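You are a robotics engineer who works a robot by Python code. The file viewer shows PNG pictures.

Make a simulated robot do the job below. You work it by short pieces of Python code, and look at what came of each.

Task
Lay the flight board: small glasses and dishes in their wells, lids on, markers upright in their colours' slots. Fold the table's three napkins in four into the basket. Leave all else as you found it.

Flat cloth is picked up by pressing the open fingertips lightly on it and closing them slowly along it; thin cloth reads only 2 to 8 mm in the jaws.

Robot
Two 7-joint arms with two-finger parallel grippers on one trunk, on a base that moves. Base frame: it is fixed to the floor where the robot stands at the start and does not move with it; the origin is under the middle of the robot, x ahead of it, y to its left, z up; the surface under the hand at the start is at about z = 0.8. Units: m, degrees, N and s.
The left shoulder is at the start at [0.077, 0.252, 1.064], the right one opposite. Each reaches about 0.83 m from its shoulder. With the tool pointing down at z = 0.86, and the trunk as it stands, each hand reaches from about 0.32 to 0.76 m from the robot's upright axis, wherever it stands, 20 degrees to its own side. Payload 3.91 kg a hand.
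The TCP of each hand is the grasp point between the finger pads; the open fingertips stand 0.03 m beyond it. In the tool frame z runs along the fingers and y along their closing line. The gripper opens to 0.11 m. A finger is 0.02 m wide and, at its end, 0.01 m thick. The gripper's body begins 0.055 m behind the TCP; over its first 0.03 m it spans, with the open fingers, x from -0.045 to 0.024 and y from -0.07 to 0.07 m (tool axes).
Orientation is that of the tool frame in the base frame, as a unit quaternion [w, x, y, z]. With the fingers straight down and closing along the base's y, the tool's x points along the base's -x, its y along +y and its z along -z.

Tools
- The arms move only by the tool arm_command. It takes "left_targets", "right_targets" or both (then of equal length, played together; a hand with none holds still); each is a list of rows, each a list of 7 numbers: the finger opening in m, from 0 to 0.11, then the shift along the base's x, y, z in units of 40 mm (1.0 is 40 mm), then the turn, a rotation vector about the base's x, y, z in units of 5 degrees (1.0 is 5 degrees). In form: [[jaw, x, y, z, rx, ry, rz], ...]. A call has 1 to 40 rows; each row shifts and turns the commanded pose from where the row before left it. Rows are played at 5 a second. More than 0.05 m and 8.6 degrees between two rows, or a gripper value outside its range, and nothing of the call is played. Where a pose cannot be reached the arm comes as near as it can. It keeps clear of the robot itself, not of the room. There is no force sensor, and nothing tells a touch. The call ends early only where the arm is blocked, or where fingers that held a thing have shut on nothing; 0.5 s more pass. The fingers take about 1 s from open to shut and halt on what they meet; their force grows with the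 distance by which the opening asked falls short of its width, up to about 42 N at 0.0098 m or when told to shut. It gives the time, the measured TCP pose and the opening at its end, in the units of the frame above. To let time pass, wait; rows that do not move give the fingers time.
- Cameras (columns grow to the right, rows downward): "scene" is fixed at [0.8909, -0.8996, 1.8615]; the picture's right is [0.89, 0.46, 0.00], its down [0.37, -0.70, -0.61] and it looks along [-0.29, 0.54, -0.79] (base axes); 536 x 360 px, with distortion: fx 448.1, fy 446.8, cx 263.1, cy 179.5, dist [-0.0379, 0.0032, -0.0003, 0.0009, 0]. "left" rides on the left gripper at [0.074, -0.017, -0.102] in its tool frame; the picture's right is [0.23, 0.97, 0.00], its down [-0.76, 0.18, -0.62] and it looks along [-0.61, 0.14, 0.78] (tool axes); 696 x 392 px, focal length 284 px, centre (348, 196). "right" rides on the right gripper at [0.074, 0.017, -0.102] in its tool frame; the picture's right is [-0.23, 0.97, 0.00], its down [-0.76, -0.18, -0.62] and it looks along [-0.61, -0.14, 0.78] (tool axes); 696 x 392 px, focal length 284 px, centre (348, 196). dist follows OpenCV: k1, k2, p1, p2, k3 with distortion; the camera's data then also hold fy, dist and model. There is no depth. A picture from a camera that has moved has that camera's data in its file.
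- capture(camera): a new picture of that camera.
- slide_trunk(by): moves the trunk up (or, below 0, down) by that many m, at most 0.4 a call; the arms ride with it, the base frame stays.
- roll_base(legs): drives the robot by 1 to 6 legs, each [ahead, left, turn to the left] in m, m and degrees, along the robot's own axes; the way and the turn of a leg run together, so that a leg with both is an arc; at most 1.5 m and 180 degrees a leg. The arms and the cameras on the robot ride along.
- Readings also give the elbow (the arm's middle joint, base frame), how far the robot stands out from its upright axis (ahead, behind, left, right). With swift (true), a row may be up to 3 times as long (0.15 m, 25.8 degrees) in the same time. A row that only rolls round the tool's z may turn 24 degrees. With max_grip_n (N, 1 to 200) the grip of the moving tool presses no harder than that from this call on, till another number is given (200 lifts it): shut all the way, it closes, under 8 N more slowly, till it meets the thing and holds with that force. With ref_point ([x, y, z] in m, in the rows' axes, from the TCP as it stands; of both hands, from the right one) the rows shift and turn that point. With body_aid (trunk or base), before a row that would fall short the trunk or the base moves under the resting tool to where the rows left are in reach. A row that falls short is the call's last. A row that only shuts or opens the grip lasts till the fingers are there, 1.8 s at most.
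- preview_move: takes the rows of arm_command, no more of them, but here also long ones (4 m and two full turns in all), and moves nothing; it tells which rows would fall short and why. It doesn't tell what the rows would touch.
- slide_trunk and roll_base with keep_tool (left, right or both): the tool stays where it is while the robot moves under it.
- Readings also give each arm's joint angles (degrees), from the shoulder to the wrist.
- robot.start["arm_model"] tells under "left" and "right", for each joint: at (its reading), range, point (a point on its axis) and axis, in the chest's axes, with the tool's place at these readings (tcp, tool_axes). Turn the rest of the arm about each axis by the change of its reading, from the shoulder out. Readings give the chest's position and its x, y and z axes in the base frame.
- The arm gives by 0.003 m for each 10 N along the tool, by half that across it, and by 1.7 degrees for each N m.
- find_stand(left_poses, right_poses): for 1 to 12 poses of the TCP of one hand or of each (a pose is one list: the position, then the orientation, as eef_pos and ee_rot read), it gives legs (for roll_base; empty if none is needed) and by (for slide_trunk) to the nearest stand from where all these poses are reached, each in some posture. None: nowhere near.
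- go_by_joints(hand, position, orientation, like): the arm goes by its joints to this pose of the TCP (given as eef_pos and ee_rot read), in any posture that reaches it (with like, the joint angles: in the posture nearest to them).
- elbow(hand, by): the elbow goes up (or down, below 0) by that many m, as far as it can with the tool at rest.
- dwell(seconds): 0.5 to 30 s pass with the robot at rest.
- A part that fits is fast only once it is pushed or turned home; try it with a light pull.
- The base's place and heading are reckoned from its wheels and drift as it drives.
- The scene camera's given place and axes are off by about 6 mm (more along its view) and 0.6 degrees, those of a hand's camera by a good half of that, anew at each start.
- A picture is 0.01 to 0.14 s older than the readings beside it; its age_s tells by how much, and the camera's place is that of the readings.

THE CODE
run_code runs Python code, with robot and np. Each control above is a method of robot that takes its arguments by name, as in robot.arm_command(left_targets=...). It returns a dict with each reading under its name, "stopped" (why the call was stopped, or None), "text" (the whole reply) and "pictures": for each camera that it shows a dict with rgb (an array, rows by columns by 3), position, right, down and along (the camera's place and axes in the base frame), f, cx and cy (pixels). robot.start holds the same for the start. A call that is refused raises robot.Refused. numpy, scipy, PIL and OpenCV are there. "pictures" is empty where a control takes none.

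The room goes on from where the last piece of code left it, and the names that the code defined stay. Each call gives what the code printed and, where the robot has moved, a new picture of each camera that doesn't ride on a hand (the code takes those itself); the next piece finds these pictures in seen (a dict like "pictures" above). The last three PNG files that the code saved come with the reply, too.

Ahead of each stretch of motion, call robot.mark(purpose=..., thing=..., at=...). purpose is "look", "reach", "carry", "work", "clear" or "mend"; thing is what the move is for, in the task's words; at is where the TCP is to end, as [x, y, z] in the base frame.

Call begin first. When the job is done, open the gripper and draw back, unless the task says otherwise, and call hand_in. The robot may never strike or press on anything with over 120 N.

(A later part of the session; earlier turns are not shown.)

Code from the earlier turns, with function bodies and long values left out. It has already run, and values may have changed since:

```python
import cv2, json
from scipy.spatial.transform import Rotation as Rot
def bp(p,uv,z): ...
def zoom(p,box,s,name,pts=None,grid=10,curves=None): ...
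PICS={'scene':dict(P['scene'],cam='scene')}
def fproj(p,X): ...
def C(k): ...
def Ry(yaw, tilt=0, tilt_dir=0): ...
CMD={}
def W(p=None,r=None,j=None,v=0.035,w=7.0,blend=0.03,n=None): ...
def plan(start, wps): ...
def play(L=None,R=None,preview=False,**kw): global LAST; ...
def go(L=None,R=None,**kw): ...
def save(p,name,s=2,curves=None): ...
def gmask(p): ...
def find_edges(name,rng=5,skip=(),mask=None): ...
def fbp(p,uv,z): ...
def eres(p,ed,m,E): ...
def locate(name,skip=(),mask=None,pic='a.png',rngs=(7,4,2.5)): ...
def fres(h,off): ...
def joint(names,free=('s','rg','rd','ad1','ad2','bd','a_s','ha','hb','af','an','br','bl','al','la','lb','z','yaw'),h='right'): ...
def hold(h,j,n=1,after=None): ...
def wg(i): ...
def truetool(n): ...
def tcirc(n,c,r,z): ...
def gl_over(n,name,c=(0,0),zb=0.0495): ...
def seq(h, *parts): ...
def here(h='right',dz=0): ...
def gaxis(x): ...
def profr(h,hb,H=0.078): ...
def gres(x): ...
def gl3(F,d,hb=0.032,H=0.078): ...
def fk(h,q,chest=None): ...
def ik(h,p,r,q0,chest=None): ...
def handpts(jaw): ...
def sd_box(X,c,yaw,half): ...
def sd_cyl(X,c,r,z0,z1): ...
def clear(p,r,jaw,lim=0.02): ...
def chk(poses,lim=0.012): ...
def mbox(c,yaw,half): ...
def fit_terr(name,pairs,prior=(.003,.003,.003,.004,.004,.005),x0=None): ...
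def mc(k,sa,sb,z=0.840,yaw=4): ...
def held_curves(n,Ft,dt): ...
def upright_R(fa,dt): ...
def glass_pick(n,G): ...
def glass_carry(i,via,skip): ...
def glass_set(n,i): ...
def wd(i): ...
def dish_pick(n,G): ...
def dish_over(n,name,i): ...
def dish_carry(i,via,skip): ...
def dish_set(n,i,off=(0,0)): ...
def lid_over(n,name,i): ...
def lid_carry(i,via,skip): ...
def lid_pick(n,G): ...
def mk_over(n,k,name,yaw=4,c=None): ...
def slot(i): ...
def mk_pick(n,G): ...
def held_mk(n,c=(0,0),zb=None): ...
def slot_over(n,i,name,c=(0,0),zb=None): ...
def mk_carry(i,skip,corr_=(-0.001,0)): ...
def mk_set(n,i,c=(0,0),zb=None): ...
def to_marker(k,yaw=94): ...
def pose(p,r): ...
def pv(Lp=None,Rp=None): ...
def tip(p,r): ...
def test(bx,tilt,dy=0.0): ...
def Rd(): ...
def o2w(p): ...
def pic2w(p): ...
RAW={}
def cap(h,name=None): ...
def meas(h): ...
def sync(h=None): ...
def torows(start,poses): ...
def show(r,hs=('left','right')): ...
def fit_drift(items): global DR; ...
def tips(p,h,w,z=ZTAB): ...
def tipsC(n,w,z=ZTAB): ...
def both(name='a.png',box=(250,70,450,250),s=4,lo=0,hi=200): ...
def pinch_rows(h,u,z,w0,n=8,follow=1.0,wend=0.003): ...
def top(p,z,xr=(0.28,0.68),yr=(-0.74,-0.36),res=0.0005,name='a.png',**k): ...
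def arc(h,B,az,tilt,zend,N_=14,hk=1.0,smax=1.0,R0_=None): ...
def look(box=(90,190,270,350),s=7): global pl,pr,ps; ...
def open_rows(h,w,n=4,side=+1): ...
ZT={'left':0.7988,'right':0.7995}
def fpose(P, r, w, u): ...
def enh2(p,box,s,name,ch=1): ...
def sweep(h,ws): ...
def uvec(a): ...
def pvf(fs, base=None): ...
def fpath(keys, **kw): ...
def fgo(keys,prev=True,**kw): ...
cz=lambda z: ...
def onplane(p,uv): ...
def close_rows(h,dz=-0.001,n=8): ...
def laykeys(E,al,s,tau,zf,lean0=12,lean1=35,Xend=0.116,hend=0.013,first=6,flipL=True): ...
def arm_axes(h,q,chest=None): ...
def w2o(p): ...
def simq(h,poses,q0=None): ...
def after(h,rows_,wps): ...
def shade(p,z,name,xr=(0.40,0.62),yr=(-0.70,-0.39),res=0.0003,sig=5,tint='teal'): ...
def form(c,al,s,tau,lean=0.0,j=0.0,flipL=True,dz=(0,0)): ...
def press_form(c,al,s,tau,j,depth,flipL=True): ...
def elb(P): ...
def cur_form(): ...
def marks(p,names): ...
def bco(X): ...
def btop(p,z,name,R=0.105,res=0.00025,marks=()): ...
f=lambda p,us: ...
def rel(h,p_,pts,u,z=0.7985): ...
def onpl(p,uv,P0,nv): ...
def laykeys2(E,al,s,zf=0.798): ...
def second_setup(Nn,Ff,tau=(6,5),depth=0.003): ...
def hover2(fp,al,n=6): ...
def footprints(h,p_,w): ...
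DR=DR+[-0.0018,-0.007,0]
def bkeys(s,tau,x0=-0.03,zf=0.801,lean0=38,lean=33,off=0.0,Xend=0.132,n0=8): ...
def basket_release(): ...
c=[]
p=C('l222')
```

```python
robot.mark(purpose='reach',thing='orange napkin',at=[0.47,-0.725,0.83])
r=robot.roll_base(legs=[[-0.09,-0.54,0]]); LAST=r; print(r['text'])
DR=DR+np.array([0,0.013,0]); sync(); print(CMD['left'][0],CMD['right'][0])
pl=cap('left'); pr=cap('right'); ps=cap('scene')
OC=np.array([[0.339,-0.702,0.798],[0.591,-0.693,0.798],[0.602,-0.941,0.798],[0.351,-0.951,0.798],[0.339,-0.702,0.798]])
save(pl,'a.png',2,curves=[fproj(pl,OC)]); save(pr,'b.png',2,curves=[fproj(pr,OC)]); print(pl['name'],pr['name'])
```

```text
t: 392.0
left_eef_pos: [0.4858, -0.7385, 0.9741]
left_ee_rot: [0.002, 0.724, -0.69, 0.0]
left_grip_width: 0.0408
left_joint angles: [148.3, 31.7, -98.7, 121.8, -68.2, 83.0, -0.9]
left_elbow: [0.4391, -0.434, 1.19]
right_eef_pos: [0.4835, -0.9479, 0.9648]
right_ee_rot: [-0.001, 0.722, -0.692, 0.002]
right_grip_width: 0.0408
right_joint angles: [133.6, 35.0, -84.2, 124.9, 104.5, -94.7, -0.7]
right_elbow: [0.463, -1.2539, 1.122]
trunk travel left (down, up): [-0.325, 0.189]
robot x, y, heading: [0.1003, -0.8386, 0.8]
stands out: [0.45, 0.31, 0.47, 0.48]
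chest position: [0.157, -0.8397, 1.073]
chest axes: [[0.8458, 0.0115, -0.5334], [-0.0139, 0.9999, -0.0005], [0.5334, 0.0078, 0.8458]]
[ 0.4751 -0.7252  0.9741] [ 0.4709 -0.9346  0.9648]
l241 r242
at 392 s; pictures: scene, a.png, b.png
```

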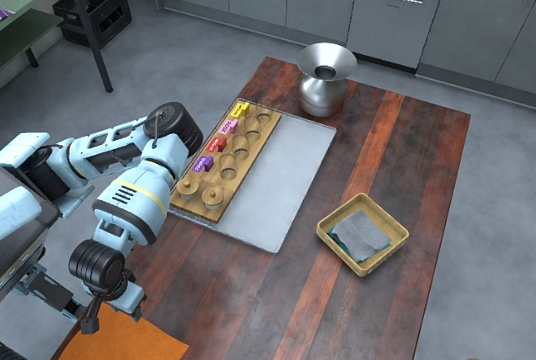

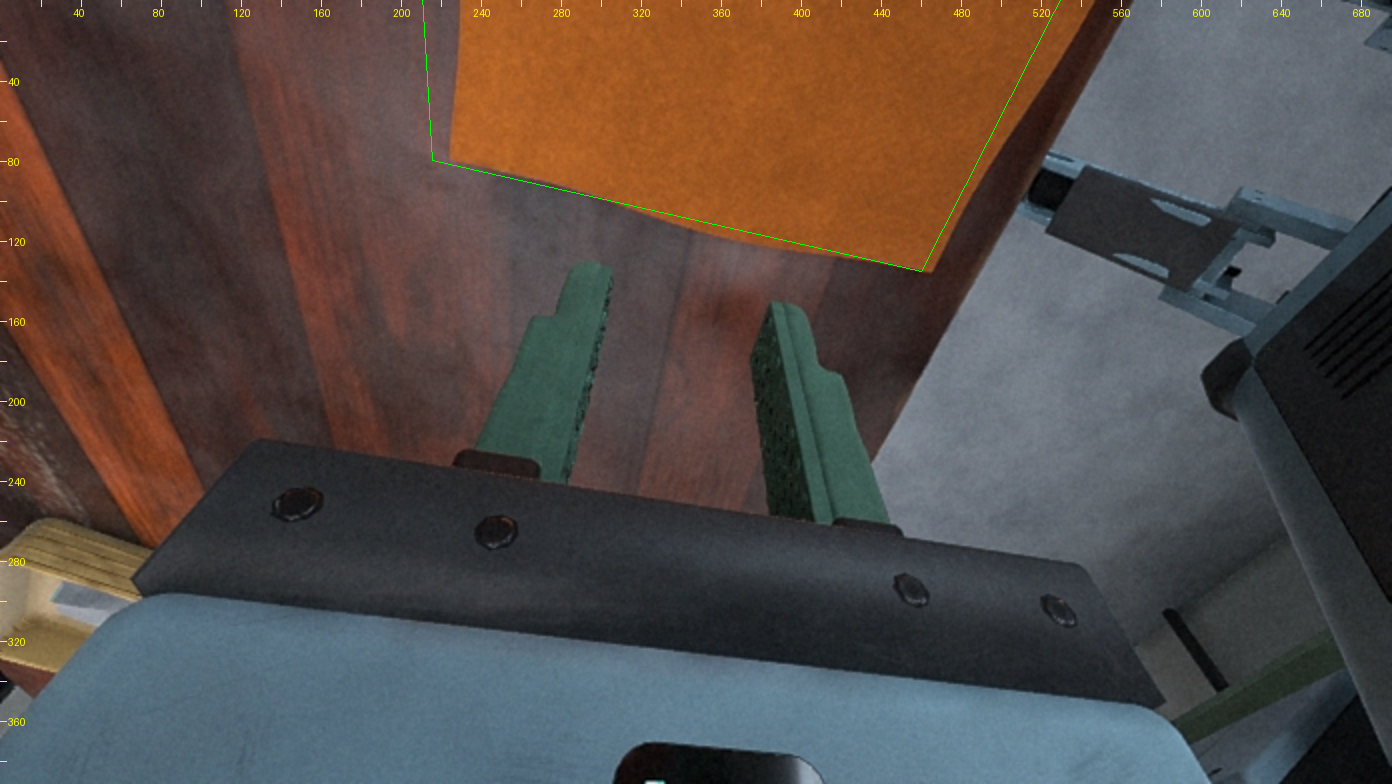

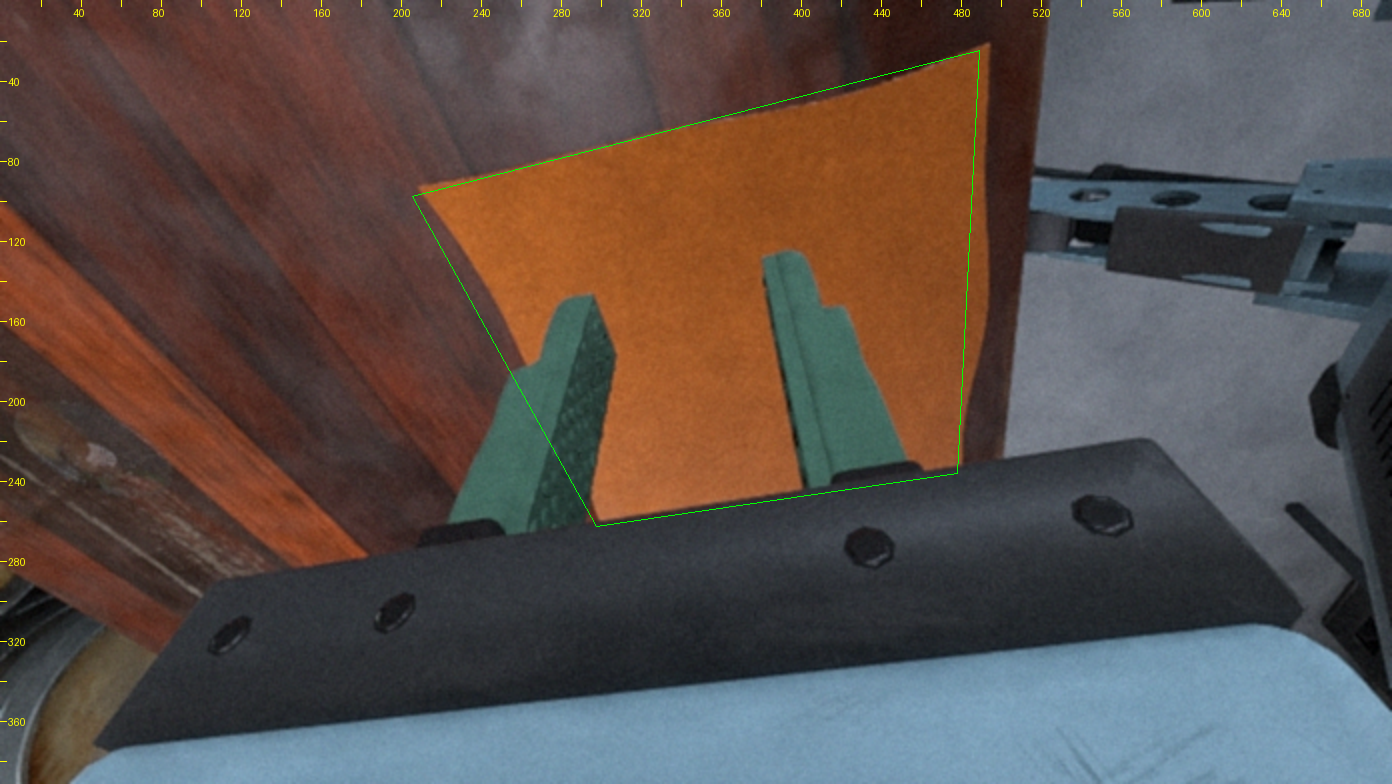

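```python
pso=C('s240') if 's240' in PICS else None
print([k for k in list(PICS)[-5:]])
A_=bp(pso,[[188.3,344.7],[102.0,300.0]],0.798); print(A_)
zoom(pl,(200,50,280,110),10,'a.png'); zoom(pl,(430,100,510,160),10,'b.png')
```

```text
['s239', 's240', 'l241', 'r242', 's243']
[[ 0.5895 -0.6931  0.798 ]
 [ 0.3393 -0.7024  0.798 ]]
at 392 s; pictures: a.png, b.png
```

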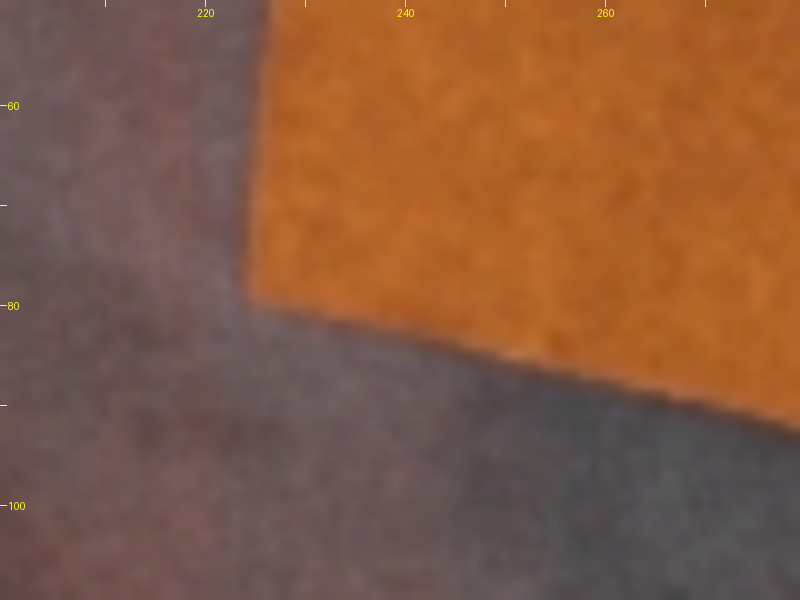

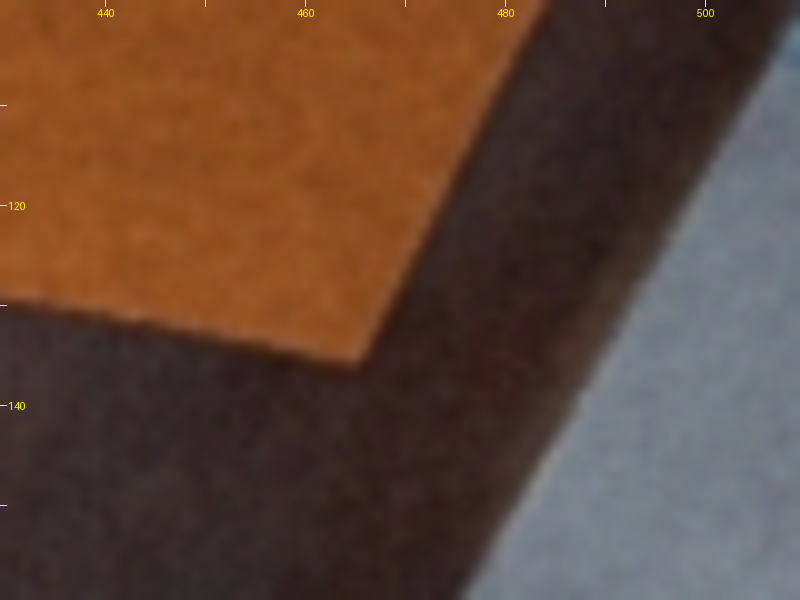

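```python
fit_drift([('l241',(0.589,-0.693,0.798),(223.8,79.6)),('l241',(0.3393,-0.7024,0.798),(465.3,136.3))])
PICS['r242']=pic2w(RAW['r242']); sync(); pl=C('l241'); pr=C('r242'); print(CMD['left'][0],CMD['right'][0])
top(pl,0.7985,xr=(0.30,0.64),yr=(-0.99,-0.65),res=0.0004,name='a.png'); top(pr,0.7985,xr=(0.30,0.64),yr=(-0.99,-0.65),res=0.0004,name='b.png')
def omask(p):
    a=p['rgb'].astype(float); a=cv2.GaussianBlur(a,(0,0),0.8)
    return ((a[...,0]-a[...,2])>65)&(a[...,0]>120)&(a[...,1]/a[...,0]>0.47)
def oscan(p,ys=None,xs=None):
    m=omask(p).astype(np.float32); out=[]
    for y in (ys if ys is not None else []):
        X=np.c_[np.arange(0.31,0.63,0.0003)]; X=np.c_[X,np.full(len(X),y),np.full(len(X),0.7985)]
        uv=fproj(p,X).astype(np.float32); v=cv2.remap(m,uv[:,:1],uv[:,1:],cv2.INTER_LINEAR)[:,0]>0.5
        if v.any(): print('y %.3f x %.4f..%.4f mid %.4f'%(y,X[v,0].min(),X[v,0].max(),(X[v,0].min()+X[v,0].max())/2))
    for x in (xs if xs is not None else []):
        Y=np.arange(-0.98,-0.66,0.0003); X=np.c_[np.full(len(Y),x),Y,np.full(len(Y),0.7985)]
        uv=fproj(p,X).astype(np.float32); v=cv2.remap(m,uv[:,:1],uv[:,1:],cv2.INTER_LINEAR)[:,0]>0.5
        if v.any(): print('x %.3f y %.4f..%.4f'%(x,X[v,1].min(),X[v,1].max()))
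print('left');oscan(pl,np.arange(-0.71,-0.80,-0.02),[0.36,0.42,0.47,0.52,0.58])
print('right');oscan(pr,np.arange(-0.71,-0.945,-0.02),[0.36,0.42,0.47,0.52,0.58])
```

```text
drift [-4.8612 14.6241] 0.000819494956015964 [ 0.2 -0.  -0.2 -0.1]
[ 0.4809 -0.7239  0.9741] [ 0.4786 -0.9333  0.9648]
left
y -0.710 x 0.3409..0.5878 mid 0.4644
y -0.730 x 0.3424..0.5860 mid 0.4642
y -0.750 x 0.3430..0.5848 mid 0.4639
y -0.770 x 0.3421..0.5452 mid 0.4437
y -0.790 x 0.3406..0.4744 mid 0.4075
x 0.360 y -0.8222..-0.7019
x 0.420 y -0.8054..-0.6941
x 0.470 y -0.7913..-0.6920
x 0.520 y -0.7769..-0.6953
x 0.580 y -0.7601..-0.6941
right
y -0.710 x 0.3559..0.5926 mid 0.4743
y -0.730 x 0.3451..0.5878 mid 0.4665
y -0.750 x 0.3457..0.5788 mid 0.4623
y -0.770 x 0.3454..0.5701 mid 0.4578
y -0.790 x 0.3442..0.5605 mid 0.4524
y -0.810 x 0.3421..0.5515 mid 0.4468
y -0.830 x 0.3424..0.5425 mid 0.4425
y -0.850 x 0.3448..0.5941 mid 0.4695
y -0.870 x 0.3472..0.5941 mid 0.4707
y -0.890 x 0.3505..0.5956 mid 0.4731
y -0.910 x 0.3538..0.5983 mid 0.4761
y -0.930 x 0.3544..0.6031 mid 0.4788
x 0.360 y -0.9509..-0.7109
x 0.420 y -0.9440..-0.8450
x 0.470 y -0.9446..-0.7049
x 0.520 y -0.9434..-0.7010
x 0.580 y -0.9413..-0.6986
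at 392 s; pictures: a.png, b.png
```

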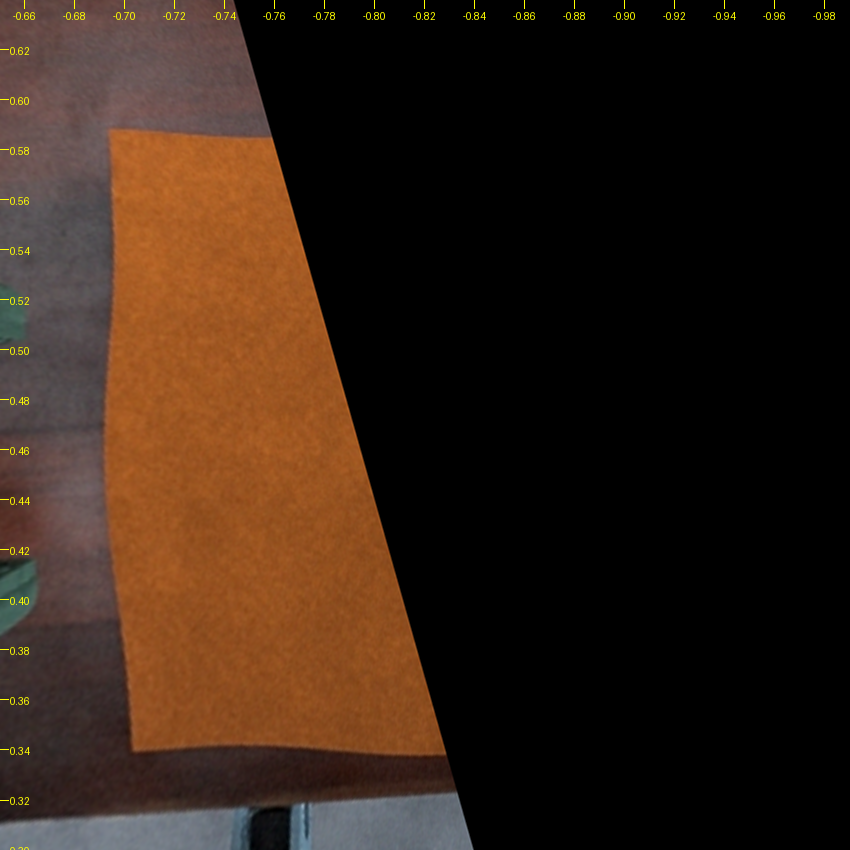

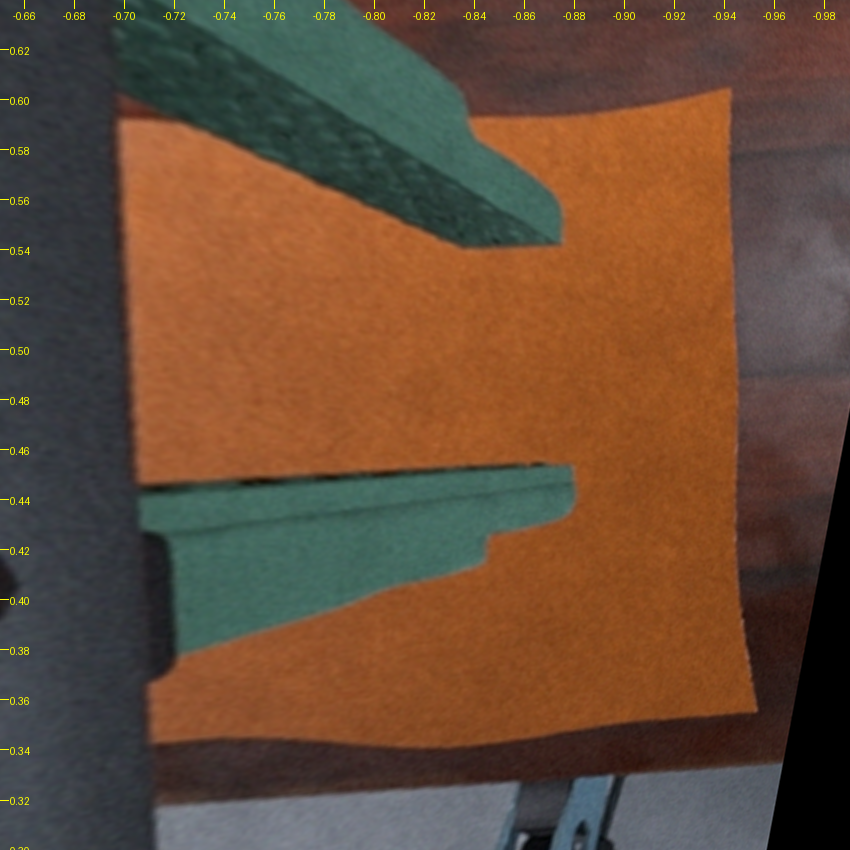

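```python
yaw=92.8
rL=Rot.from_euler('y',0.4,degrees=True)*Ry(yaw); rR=Ry(yaw)
PL=np.array([0.4683,-0.715]); PR=np.array([0.4815,-0.9216])
P={'left':plan(CMD['left'],[W(*tip([*PL,0.845],rL),0.04,n=3,blend=0.02),W(*tip([*PL,ZT['left']+0.008],rL),n=2)]),
   'right':plan(CMD['right'],[W(*tip([*PR,0.845],rR),0.04,n=3,blend=0.02),W(*tip([*PR,ZT['right']+0.008],rR),n=2)])}
elb(P); r=play(P['left'],P['right'],preview=True)
if 'every row' in r['text']:
    robot.mark(purpose='reach',thing='orange napkin',at=[*PL,0.826])
    play(P['left'],P['right'])
    pl=cap('left'); pr=cap('right')
    save(pl,'a.png',2,curves=footprints('left',pl,0.04)); save(pr,'b.png',2,curves=footprints('right',pr,0.04))
    print('left');oscan(pl,np.arange(-0.70,-0.76,-0.01),[0.42,0.47,0.52])
    print('right');oscan(pr,np.arange(-0.82,-0.945,-0.02),[0.42,0.48,0.52])
```

```text
left min elbow z 1.120 q7 range 1 6 q6 80 ik err 0.0
right min elbow z 1.053 q7 range 0 1 q6 92 ik err 0.0
every row is in reach
left pos [ 0.4687 -0.7151  0.8367] err mm [ 0.2 -0.1 -0.1] rot err [-0.1 -0.2 -0. ] grip 0.0408 q [135.3, 31.2, -110.8, 127.6, -89.1, 72.0, 6.1] elbow [0.4621, -0.435, 1.12]
right pos [ 0.4814 -0.9226  0.8369] err mm [-0.1 -1.  -0.6] rot err [-0.2  0.1  0.2] grip 0.0408 q [120.8, 32.9, -95.5, 125.4, 85.5, -85.8, 0.5] elbow [0.4748, -1.244, 1.0531]
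t 393.3 stopped None trunk [-0.325, 0.189]
left
y -0.700 x 0.3844..0.5866 mid 0.4855
y -0.710 x 0.3415..0.5860 mid 0.4638
y -0.720 x 0.3418..0.5854 mid 0.4636
y -0.730 x 0.3424..0.5845 mid 0.4635
y -0.740 x 0.3433..0.5839 mid 0.4636
y -0.750 x 0.3433..0.5836 mid 0.4635
y -0.760 x 0.3430..0.5701 mid 0.4566
x 0.420 y -0.8021..-0.7136
x 0.470 y -0.7880..-0.6938
x 0.520 y -0.7739..-0.6965
right
y -0.840 x 0.4690..0.5326 mid 0.5008
y -0.860 x 0.3439..0.5914 mid 0.4677
y -0.880 x 0.3478..0.5923 mid 0.4701
y -0.900 x 0.3505..0.5947 mid 0.4726
y -0.920 x 0.3523..0.5983 mid 0.4753
y -0.940 x 0.3538..0.6028 mid 0.4783
x 0.420 y -0.9449..-0.8522
x 0.480 y -0.9455..-0.8399
x 0.520 y -0.9440..-0.8369
at 393 s; pictures: scene, a.png, b.png
```

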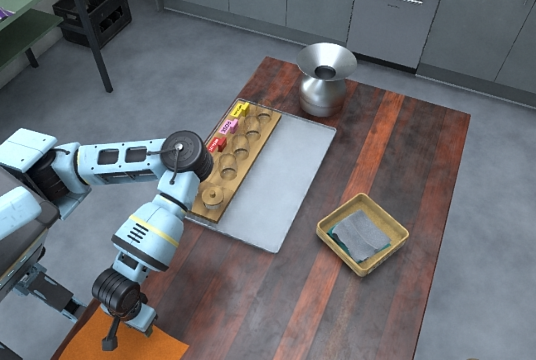

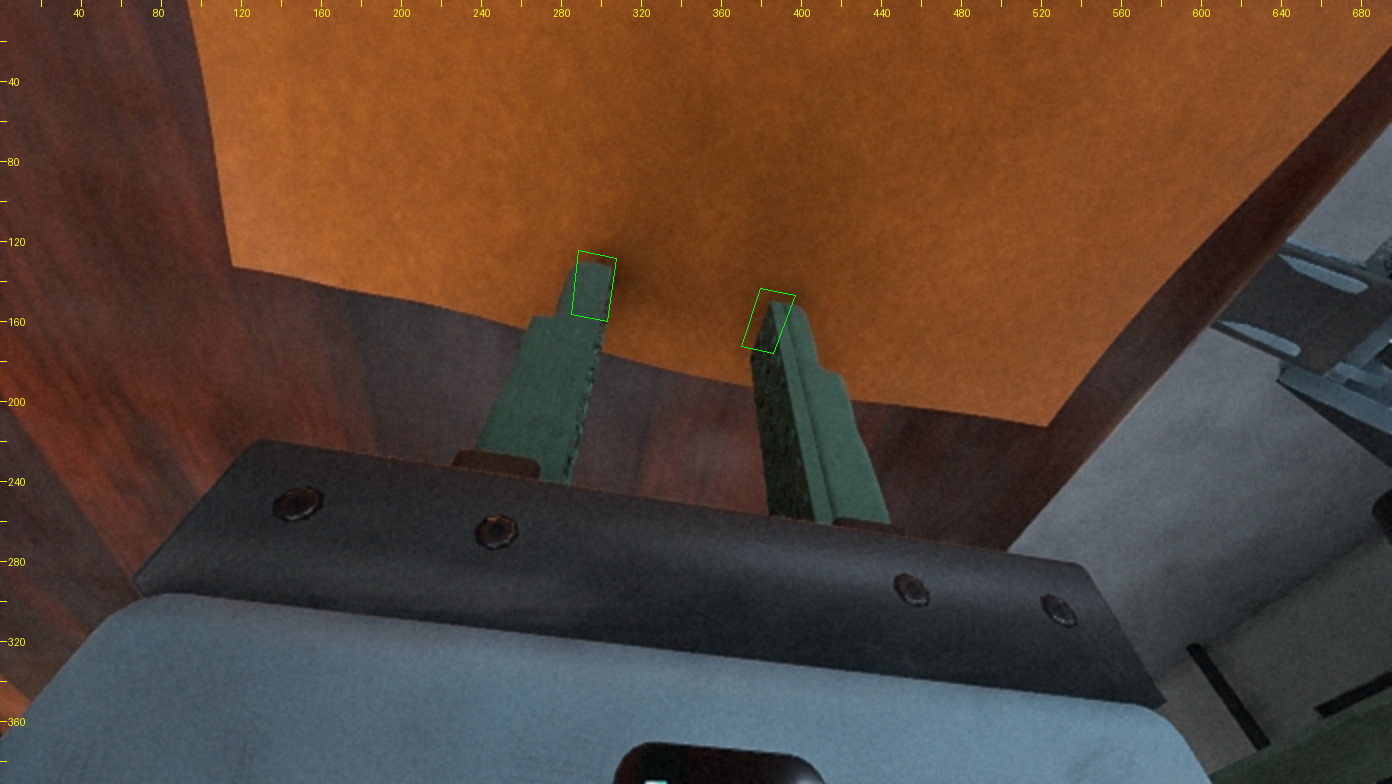

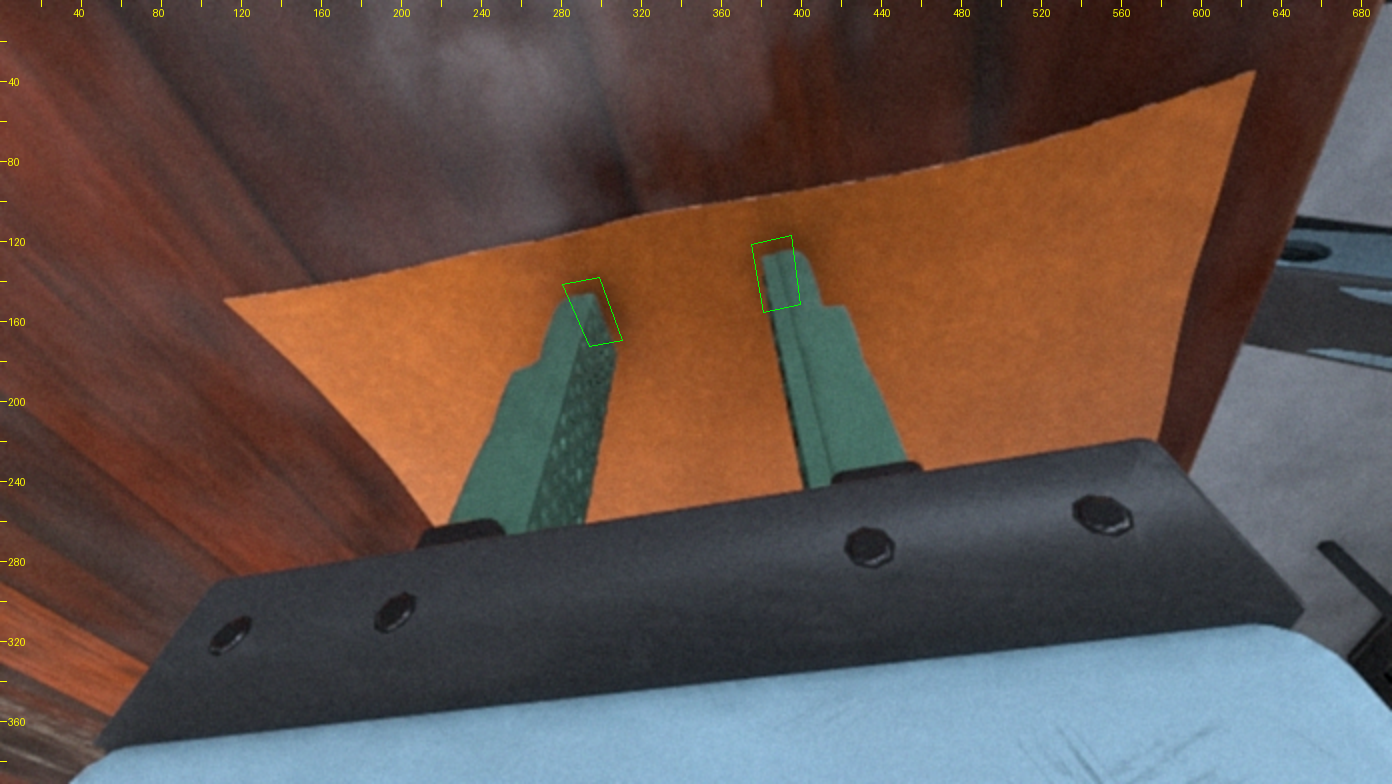

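```python
PL=np.array([0.4676,-0.716]); PR=np.array([0.4797,-0.9216])
go([W(*tip([*PL,ZT['left']-0.003],rL),n=3)],[W(*tip([*PR,ZT['right']-0.003],rR),n=3)])
pl,pr=both()
```

```text
left pos [ 0.4676 -0.7164  0.8285] err mm [-0.2 -0.4  2.7] rot err [-0.1 -0.2 -0. ] grip 0.0396 q [134.2, 30.8, -111.4, 127.4, -90.5, 71.6, 6.6] elbow [0.4641, -0.438, 1.1151]
right pos [ 0.4793 -0.9219  0.829 ] err mm [-0.4 -0.3  2.5] rot err [-0.2  0.2  0.2] grip 0.0408 q [119.8, 32.8, -96.0, 125.3, 84.3, -85.4, 0.6] elbow [0.4748, -1.2429, 1.0469]
t 394.9 stopped None trunk [-0.325, 0.189]
at 395 s; pictures: scene, a.png
```

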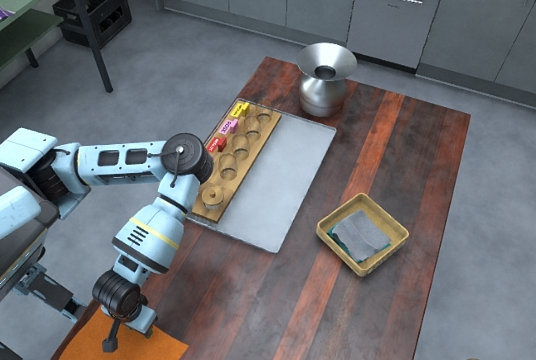

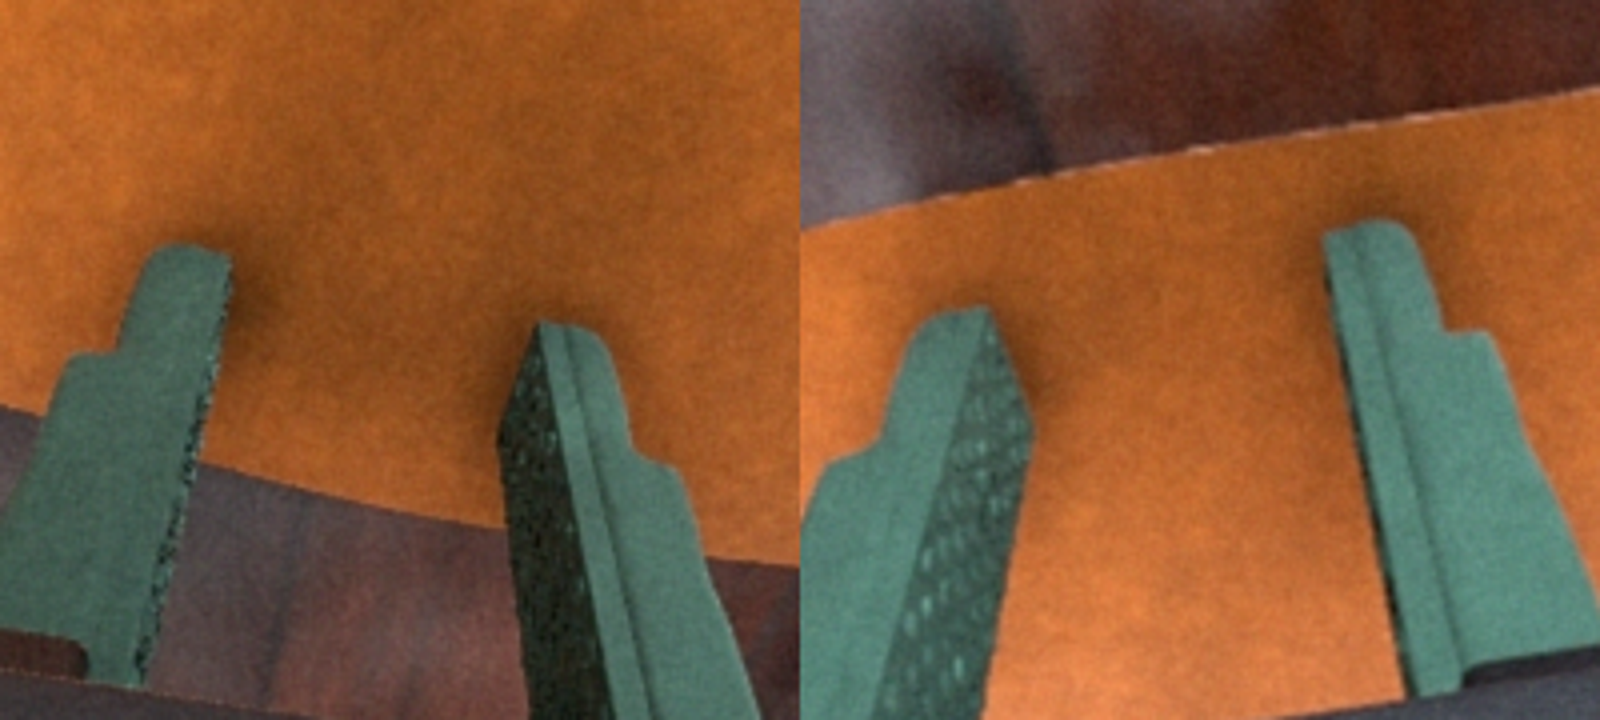

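```python
robot.mark(purpose='work',thing='orange napkin',at=[0.449,-0.717,0.828])
uf=uvec(yaw-90)
play(pinch_rows('left',uf[:2],CMD['left'][0][2]-0.001,0.040,n=9,follow=-1)[:-1],pinch_rows('right',uf[:2],CMD['right'][0][2]-0.001,0.040,n=9,follow=-1)[:-1])
pl=cap('left'); pr=cap('right'); zoom(pl,(60,0,660,280),2,'a.png',grid=20); zoom(pr,(60,0,660,280),2,'b.png',grid=20)
```

```text
left pos [ 0.4516 -0.7178  0.8287] err mm [ 2.3 -0.9  3.9] rot err [-0.  -0.2 -0. ] grip 0.0024 q [134.1, 30.5, -111.2, 130.3, -91.6, 71.9, 10.1] elbow [0.465, -0.4392, 1.1149]
right pos [ 0.4624 -0.9227  0.8288] err mm [ 1.2 -0.2  3.3] rot err [-0.2 -0.   0.1] grip 0.0 q [119.4, 32.9, -96.0, 128.6, 83.5, -85.7, 4.0] elbow [0.475, -1.2439, 1.0459]
t 401.9 stopped None trunk [-0.325, 0.189]
at 402 s; pictures: scene, a.png, b.png
```

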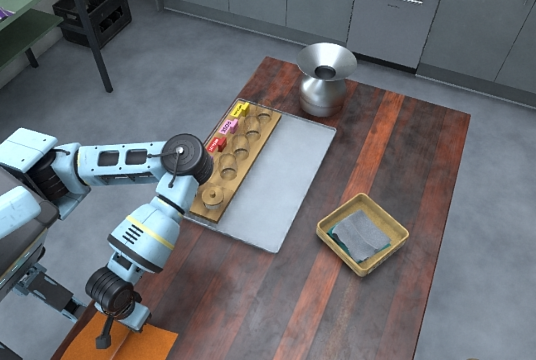

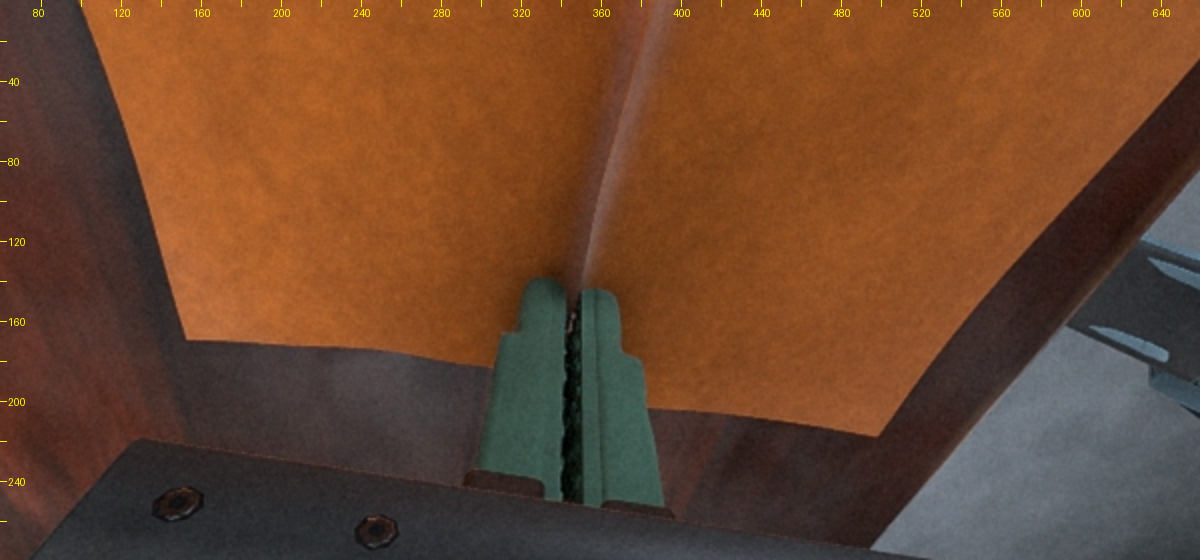

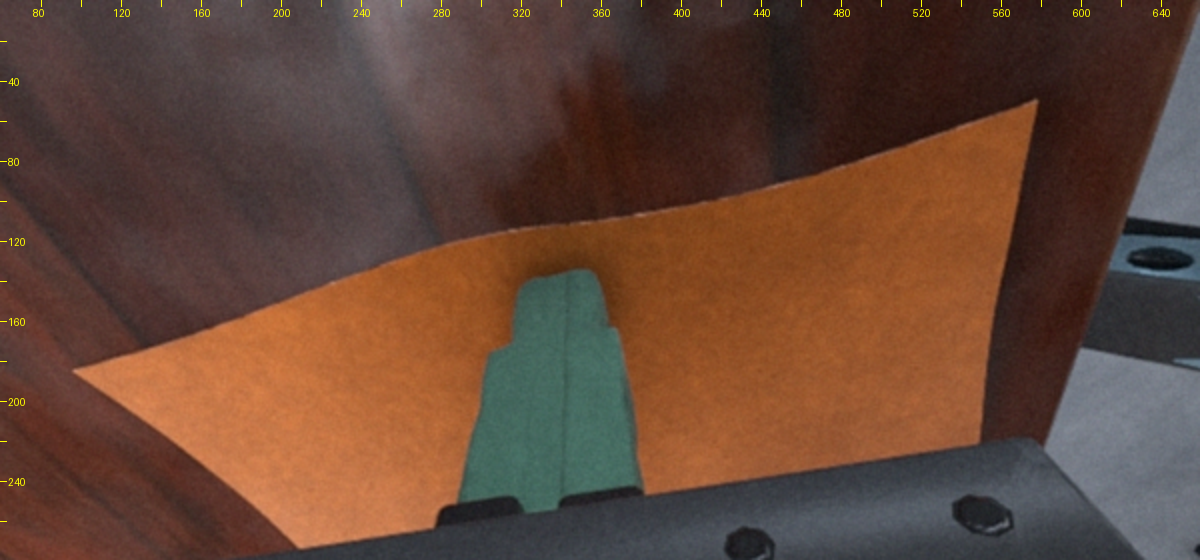

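```python
top(pl,0.7985,xr=(0.28,0.62),yr=(-0.99,-0.65),res=0.0004,name='a.png'); top(pr,0.7985,xr=(0.28,0.62),yr=(-0.99,-0.65),res=0.0004,name='b.png')
print('right corners',bp(pr,[[96,185],[578,50]],0.7985)); print('left corners',bp(pl,[[152.5,169],[498,217.5]],0.7985))
for h in ('left','right'):
    t,Rm=meas(h); print(h,Rm.apply([0,1,0]),Rm.apply([0,0,1]))
```

```text
right corners [[ 0.5994 -0.9279  0.7985]
 [ 0.3596 -0.9532  0.7985]]
left corners [[ 0.55   -0.6837  0.7985]
 [ 0.3444 -0.7033  0.7985]]
left [-0.9988 -0.0481  0.0028] [-0.0028 -0.0001 -1.    ]
right [-0.9987 -0.0509  0.0001] [ 0.0001 -0.0028 -1.    ]
at 402 s; pictures: a.png, b.png
```

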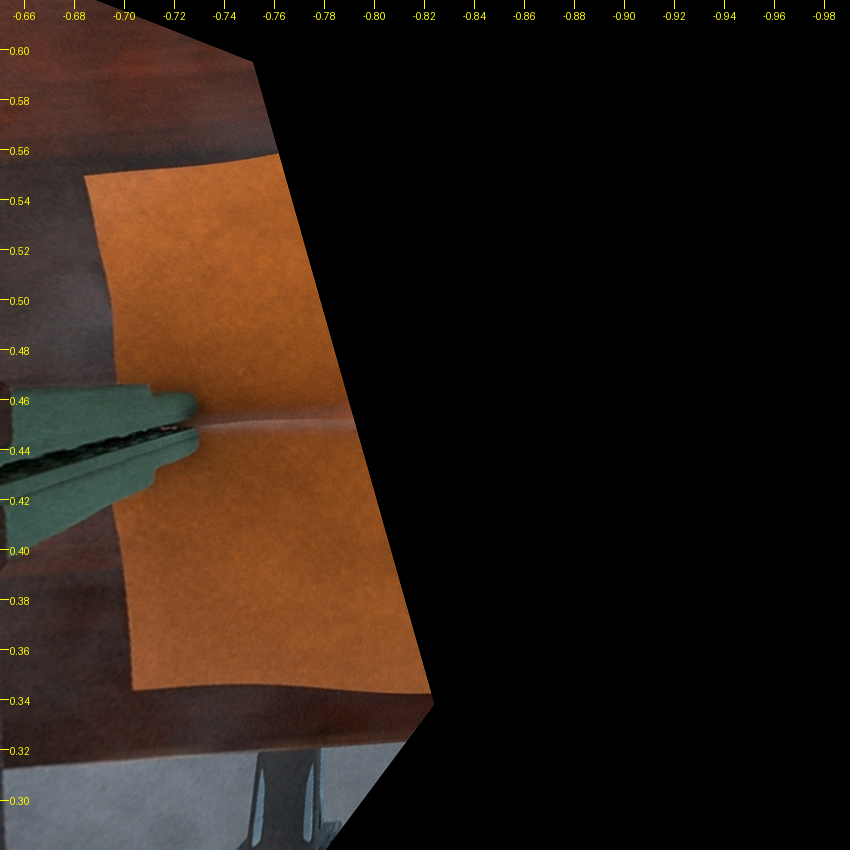

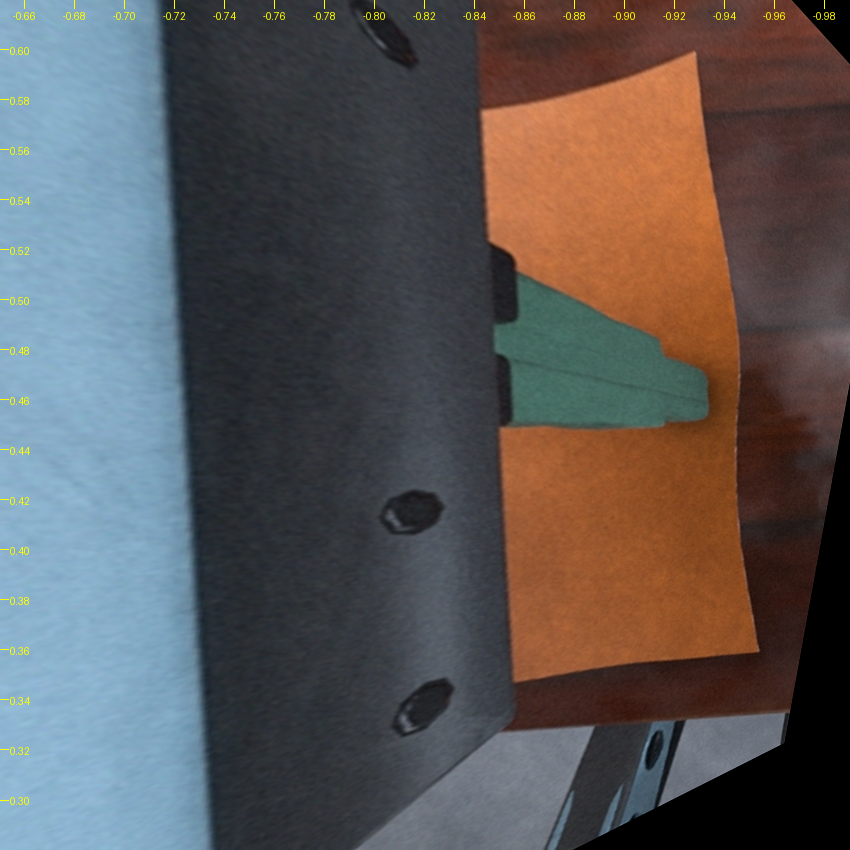

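```python
robot.mark(purpose='mend',thing='orange napkin',at=[0.484,-0.921,0.827])
rR=Rot.from_euler('y',0.45,degrees=True)*Ry(yaw)
PR=np.array([0.4838,-0.9210]); p0=CMD['right'][0]
go(None,[W(p0+[0,0,0.014],None,0.0,n=1,blend=0.003),W(*tip([*PR,ZT['right']+0.010],rR),0.04,n=4,blend=0)])
go(None,[W(*tip([*PR,ZT['right']-0.0035],rR),0.04,n=3)])
pr=cap('right'); zoom(pr,(60,0,660,280),2,'b.png',grid=20); print(rel('right',pr,[],uf))
t,Rm=meas('right'); print(Rm.apply([0,1,0]))
```

```text
right pos [ 0.4842 -0.9216  0.8399] err mm [ 0.2 -0.6  0.4] rot err [ 0.2 -0.1 -0. ] grip 0.0396 q [120.3, 33.0, -94.4, 124.7, 85.9, -86.4, -0.2] elbow [0.475, -1.2439, 1.0511]
t 403.2 stopped None trunk [-0.325, 0.189]
right pos [ 0.4841 -0.9212  0.8288] err mm [ 0.1 -0.2  2.8] rot err [ 0.1 -0.2  0.1] grip 0.0396 q [119.8, 32.8, -95.9, 124.4, 84.5, -85.1, -0.2] elbow [0.475, -1.243, 1.047]
t 404.1 stopped None trunk [-0.325, 0.189]
[]
[-0.9987 -0.0509  0.0042]
at 404 s; pictures: scene, b.png
```

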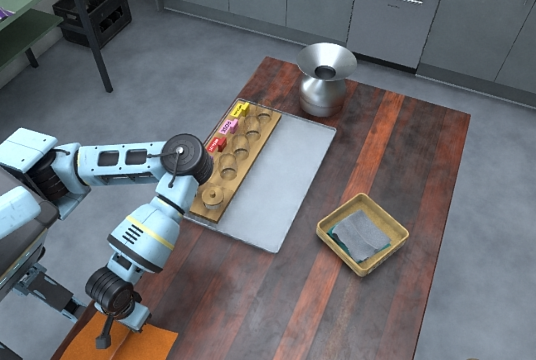

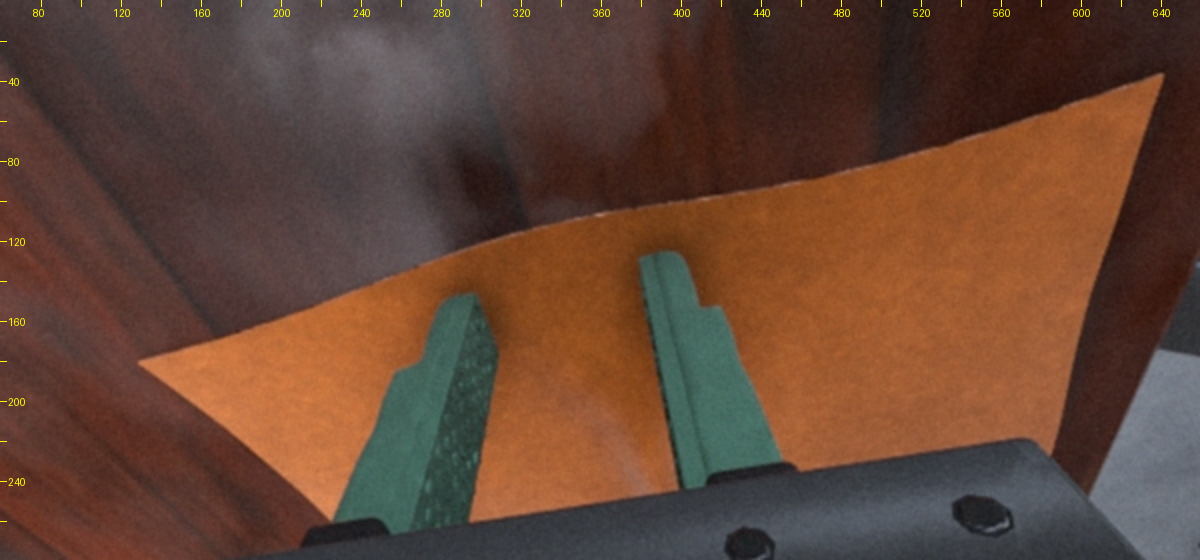

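```python
robot.mark(purpose='work',thing='orange napkin',at=[0.465,-0.922,0.828])
PRW=pinch_rows('right',uf[:2],CMD['right'][0][2]-0.001,0.040,n=9,follow=-1)[:-1]
play(None,PRW[:4])
pr=cap('right'); zoom(pr,(60,0,660,280),2,'b.png',grid=20); print('right corners',bp(pr,[[96,185],[578,50]],0.7985))
```

```text
right pos [ 0.4762 -0.9211  0.8289] err mm [1.1 0.4 3.9] rot err [-0.1 -0.4  0.2] grip 0.02 q [119.7, 32.8, -95.9, 125.9, 84.1, -85.4, 1.3] elbow [0.475, -1.243, 1.047]
t 405.2 stopped None trunk [-0.325, 0.189]
right corners [[ 0.6131 -0.9263  0.7985]
 [ 0.3736 -0.9522  0.7985]]
at 405 s; pictures: scene, b.png
```

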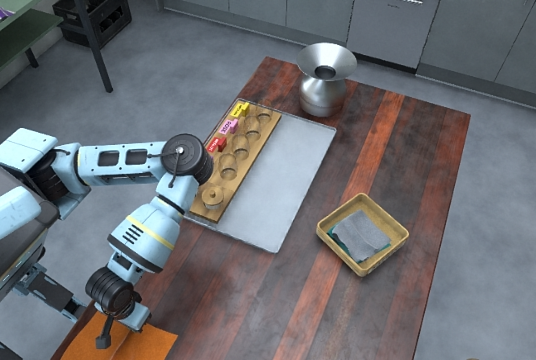

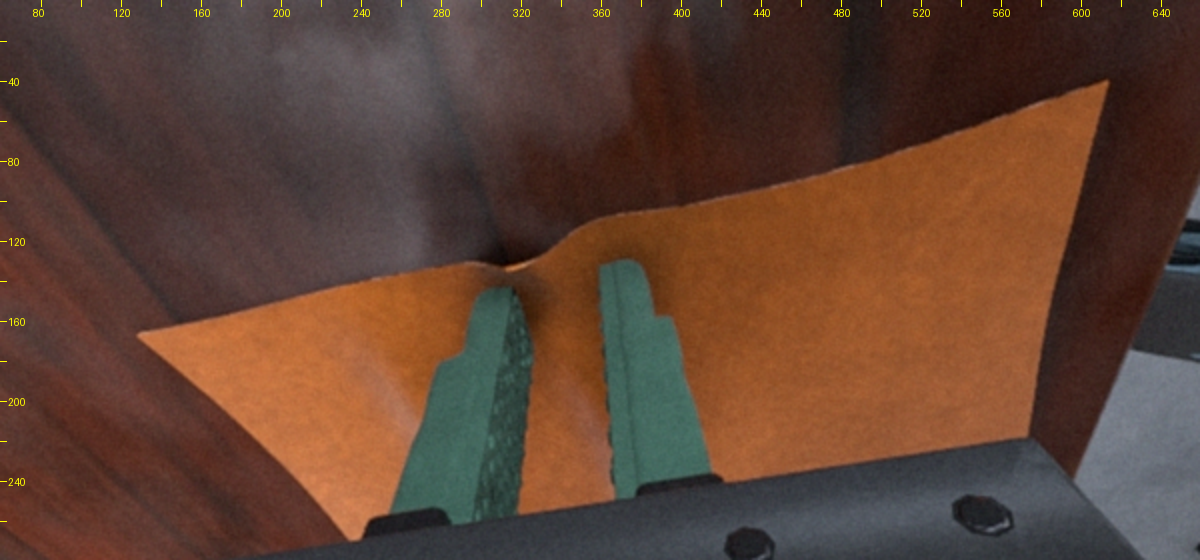

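```python
print('right corners',bp(pr,[[128,166],[613.5,40]],0.7985))
play(None,PRW[4:])
pl=cap('left'); pr=cap('right'); zoom(pl,(60,0,660,280),2,'a.png',grid=20); zoom(pr,(60,0,660,280),2,'b.png',grid=20)
```

```text
right corners [[ 0.5876 -0.9343  0.7985]
 [ 0.3611 -0.9536  0.7985]]
right pos [ 0.4673 -0.9214  0.829 ] err mm [1.8 0.5 4. ] rot err [ 0.1 -0.2 -0. ] grip 0.0024 q [119.5, 33.0, -95.8, 127.5, 84.0, -85.4, 2.9] elbow [0.4749, -1.244, 1.0459]
t 411.3 stopped None trunk [-0.325, 0.189]
at 411 s; pictures: scene, a.png, b.png
```

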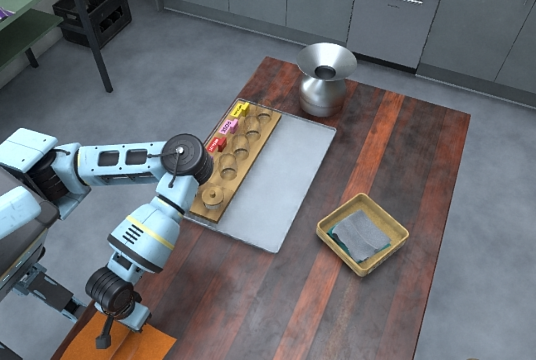

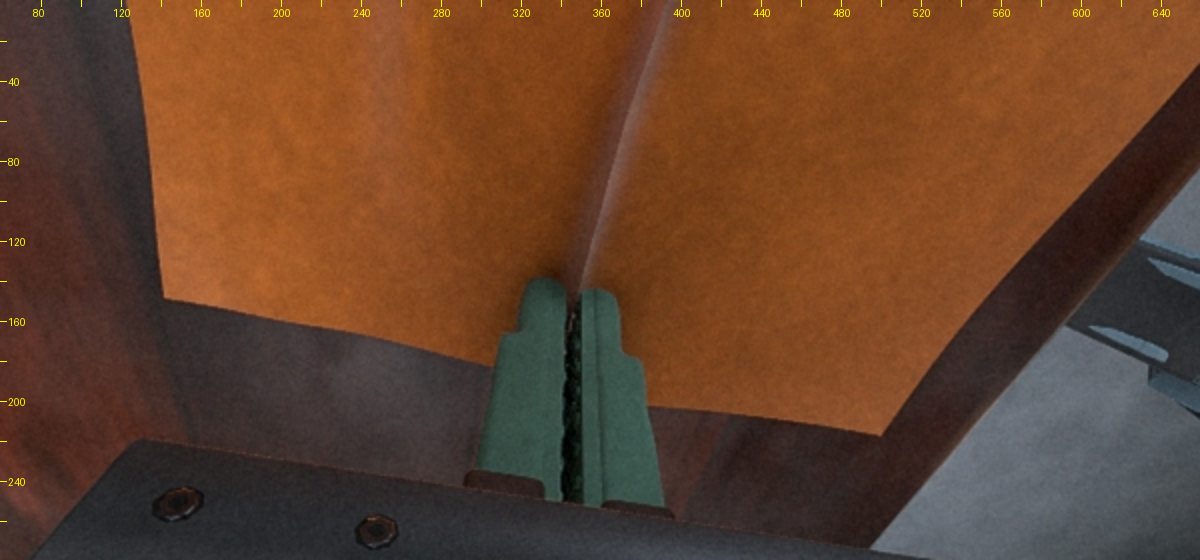

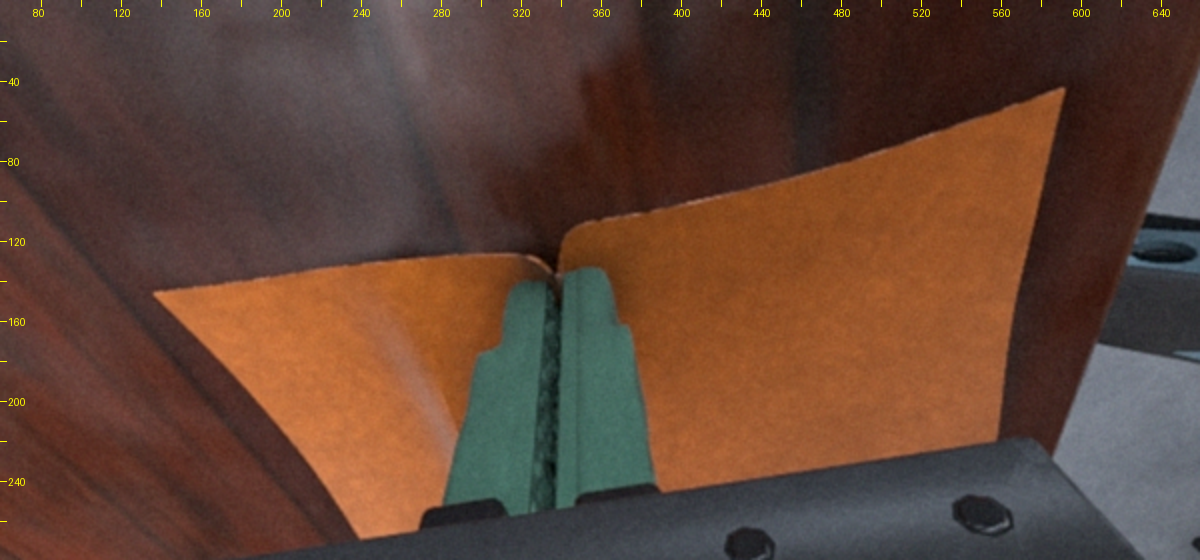

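```python
print('right',rel('right',pr,[[136,146],[591.5,43.5]],uf)); print('left',rel('left',pl,[[141,148],[499.5,217]],uf))
c0,al0,S1=cur_form(); print(c0,al0,S1)
def dry(keys):
    P=fpath(keys); elb(P); r=play(P['left'],P['right'],preview=True); return P
E1=(0.70,-0.815)
K1=[(form([c0[0],c0[1],0.83],al0,S1,0,0,0.0,False),2,.01),(form([c0[0]+0.06,c0[1],0.93],al0,S1+.001,0,4,0.0,False),4,.03),(form([*E1,0.935],al0,S1+.001,0,12,0.0,False),6,0)]
P=dry(K1+laykeys2(E1,al0,S1+.001))
for k in (K1[-1],laykeys2(E1,al0,S1)[-1]): print({h:k[0][h][0].round(3) for h in k[0]})
```

```text
right [(97.8, -28), (-109.3, -27)]
left [(103.3, 16), (-107.0, 19)]
[ 0.4572 -0.8194  0.7949] 94.5183741222322 0.2056391013401878
left min elbow z 1.112 q7 range -24 30 q6 83 ik err 0.0
right min elbow z 1.039 q7 range -33 9 q6 94 ik err 0.0
every row is in reach
{'left': array([ 0.686, -0.712,  0.964]), 'right': array([ 0.702, -0.918,  0.964])}
{'left': array([ 0.53 , -0.725,  0.837]), 'right': array([ 0.546, -0.93 ,  0.837])}
at 411 s; pictures: scene
```

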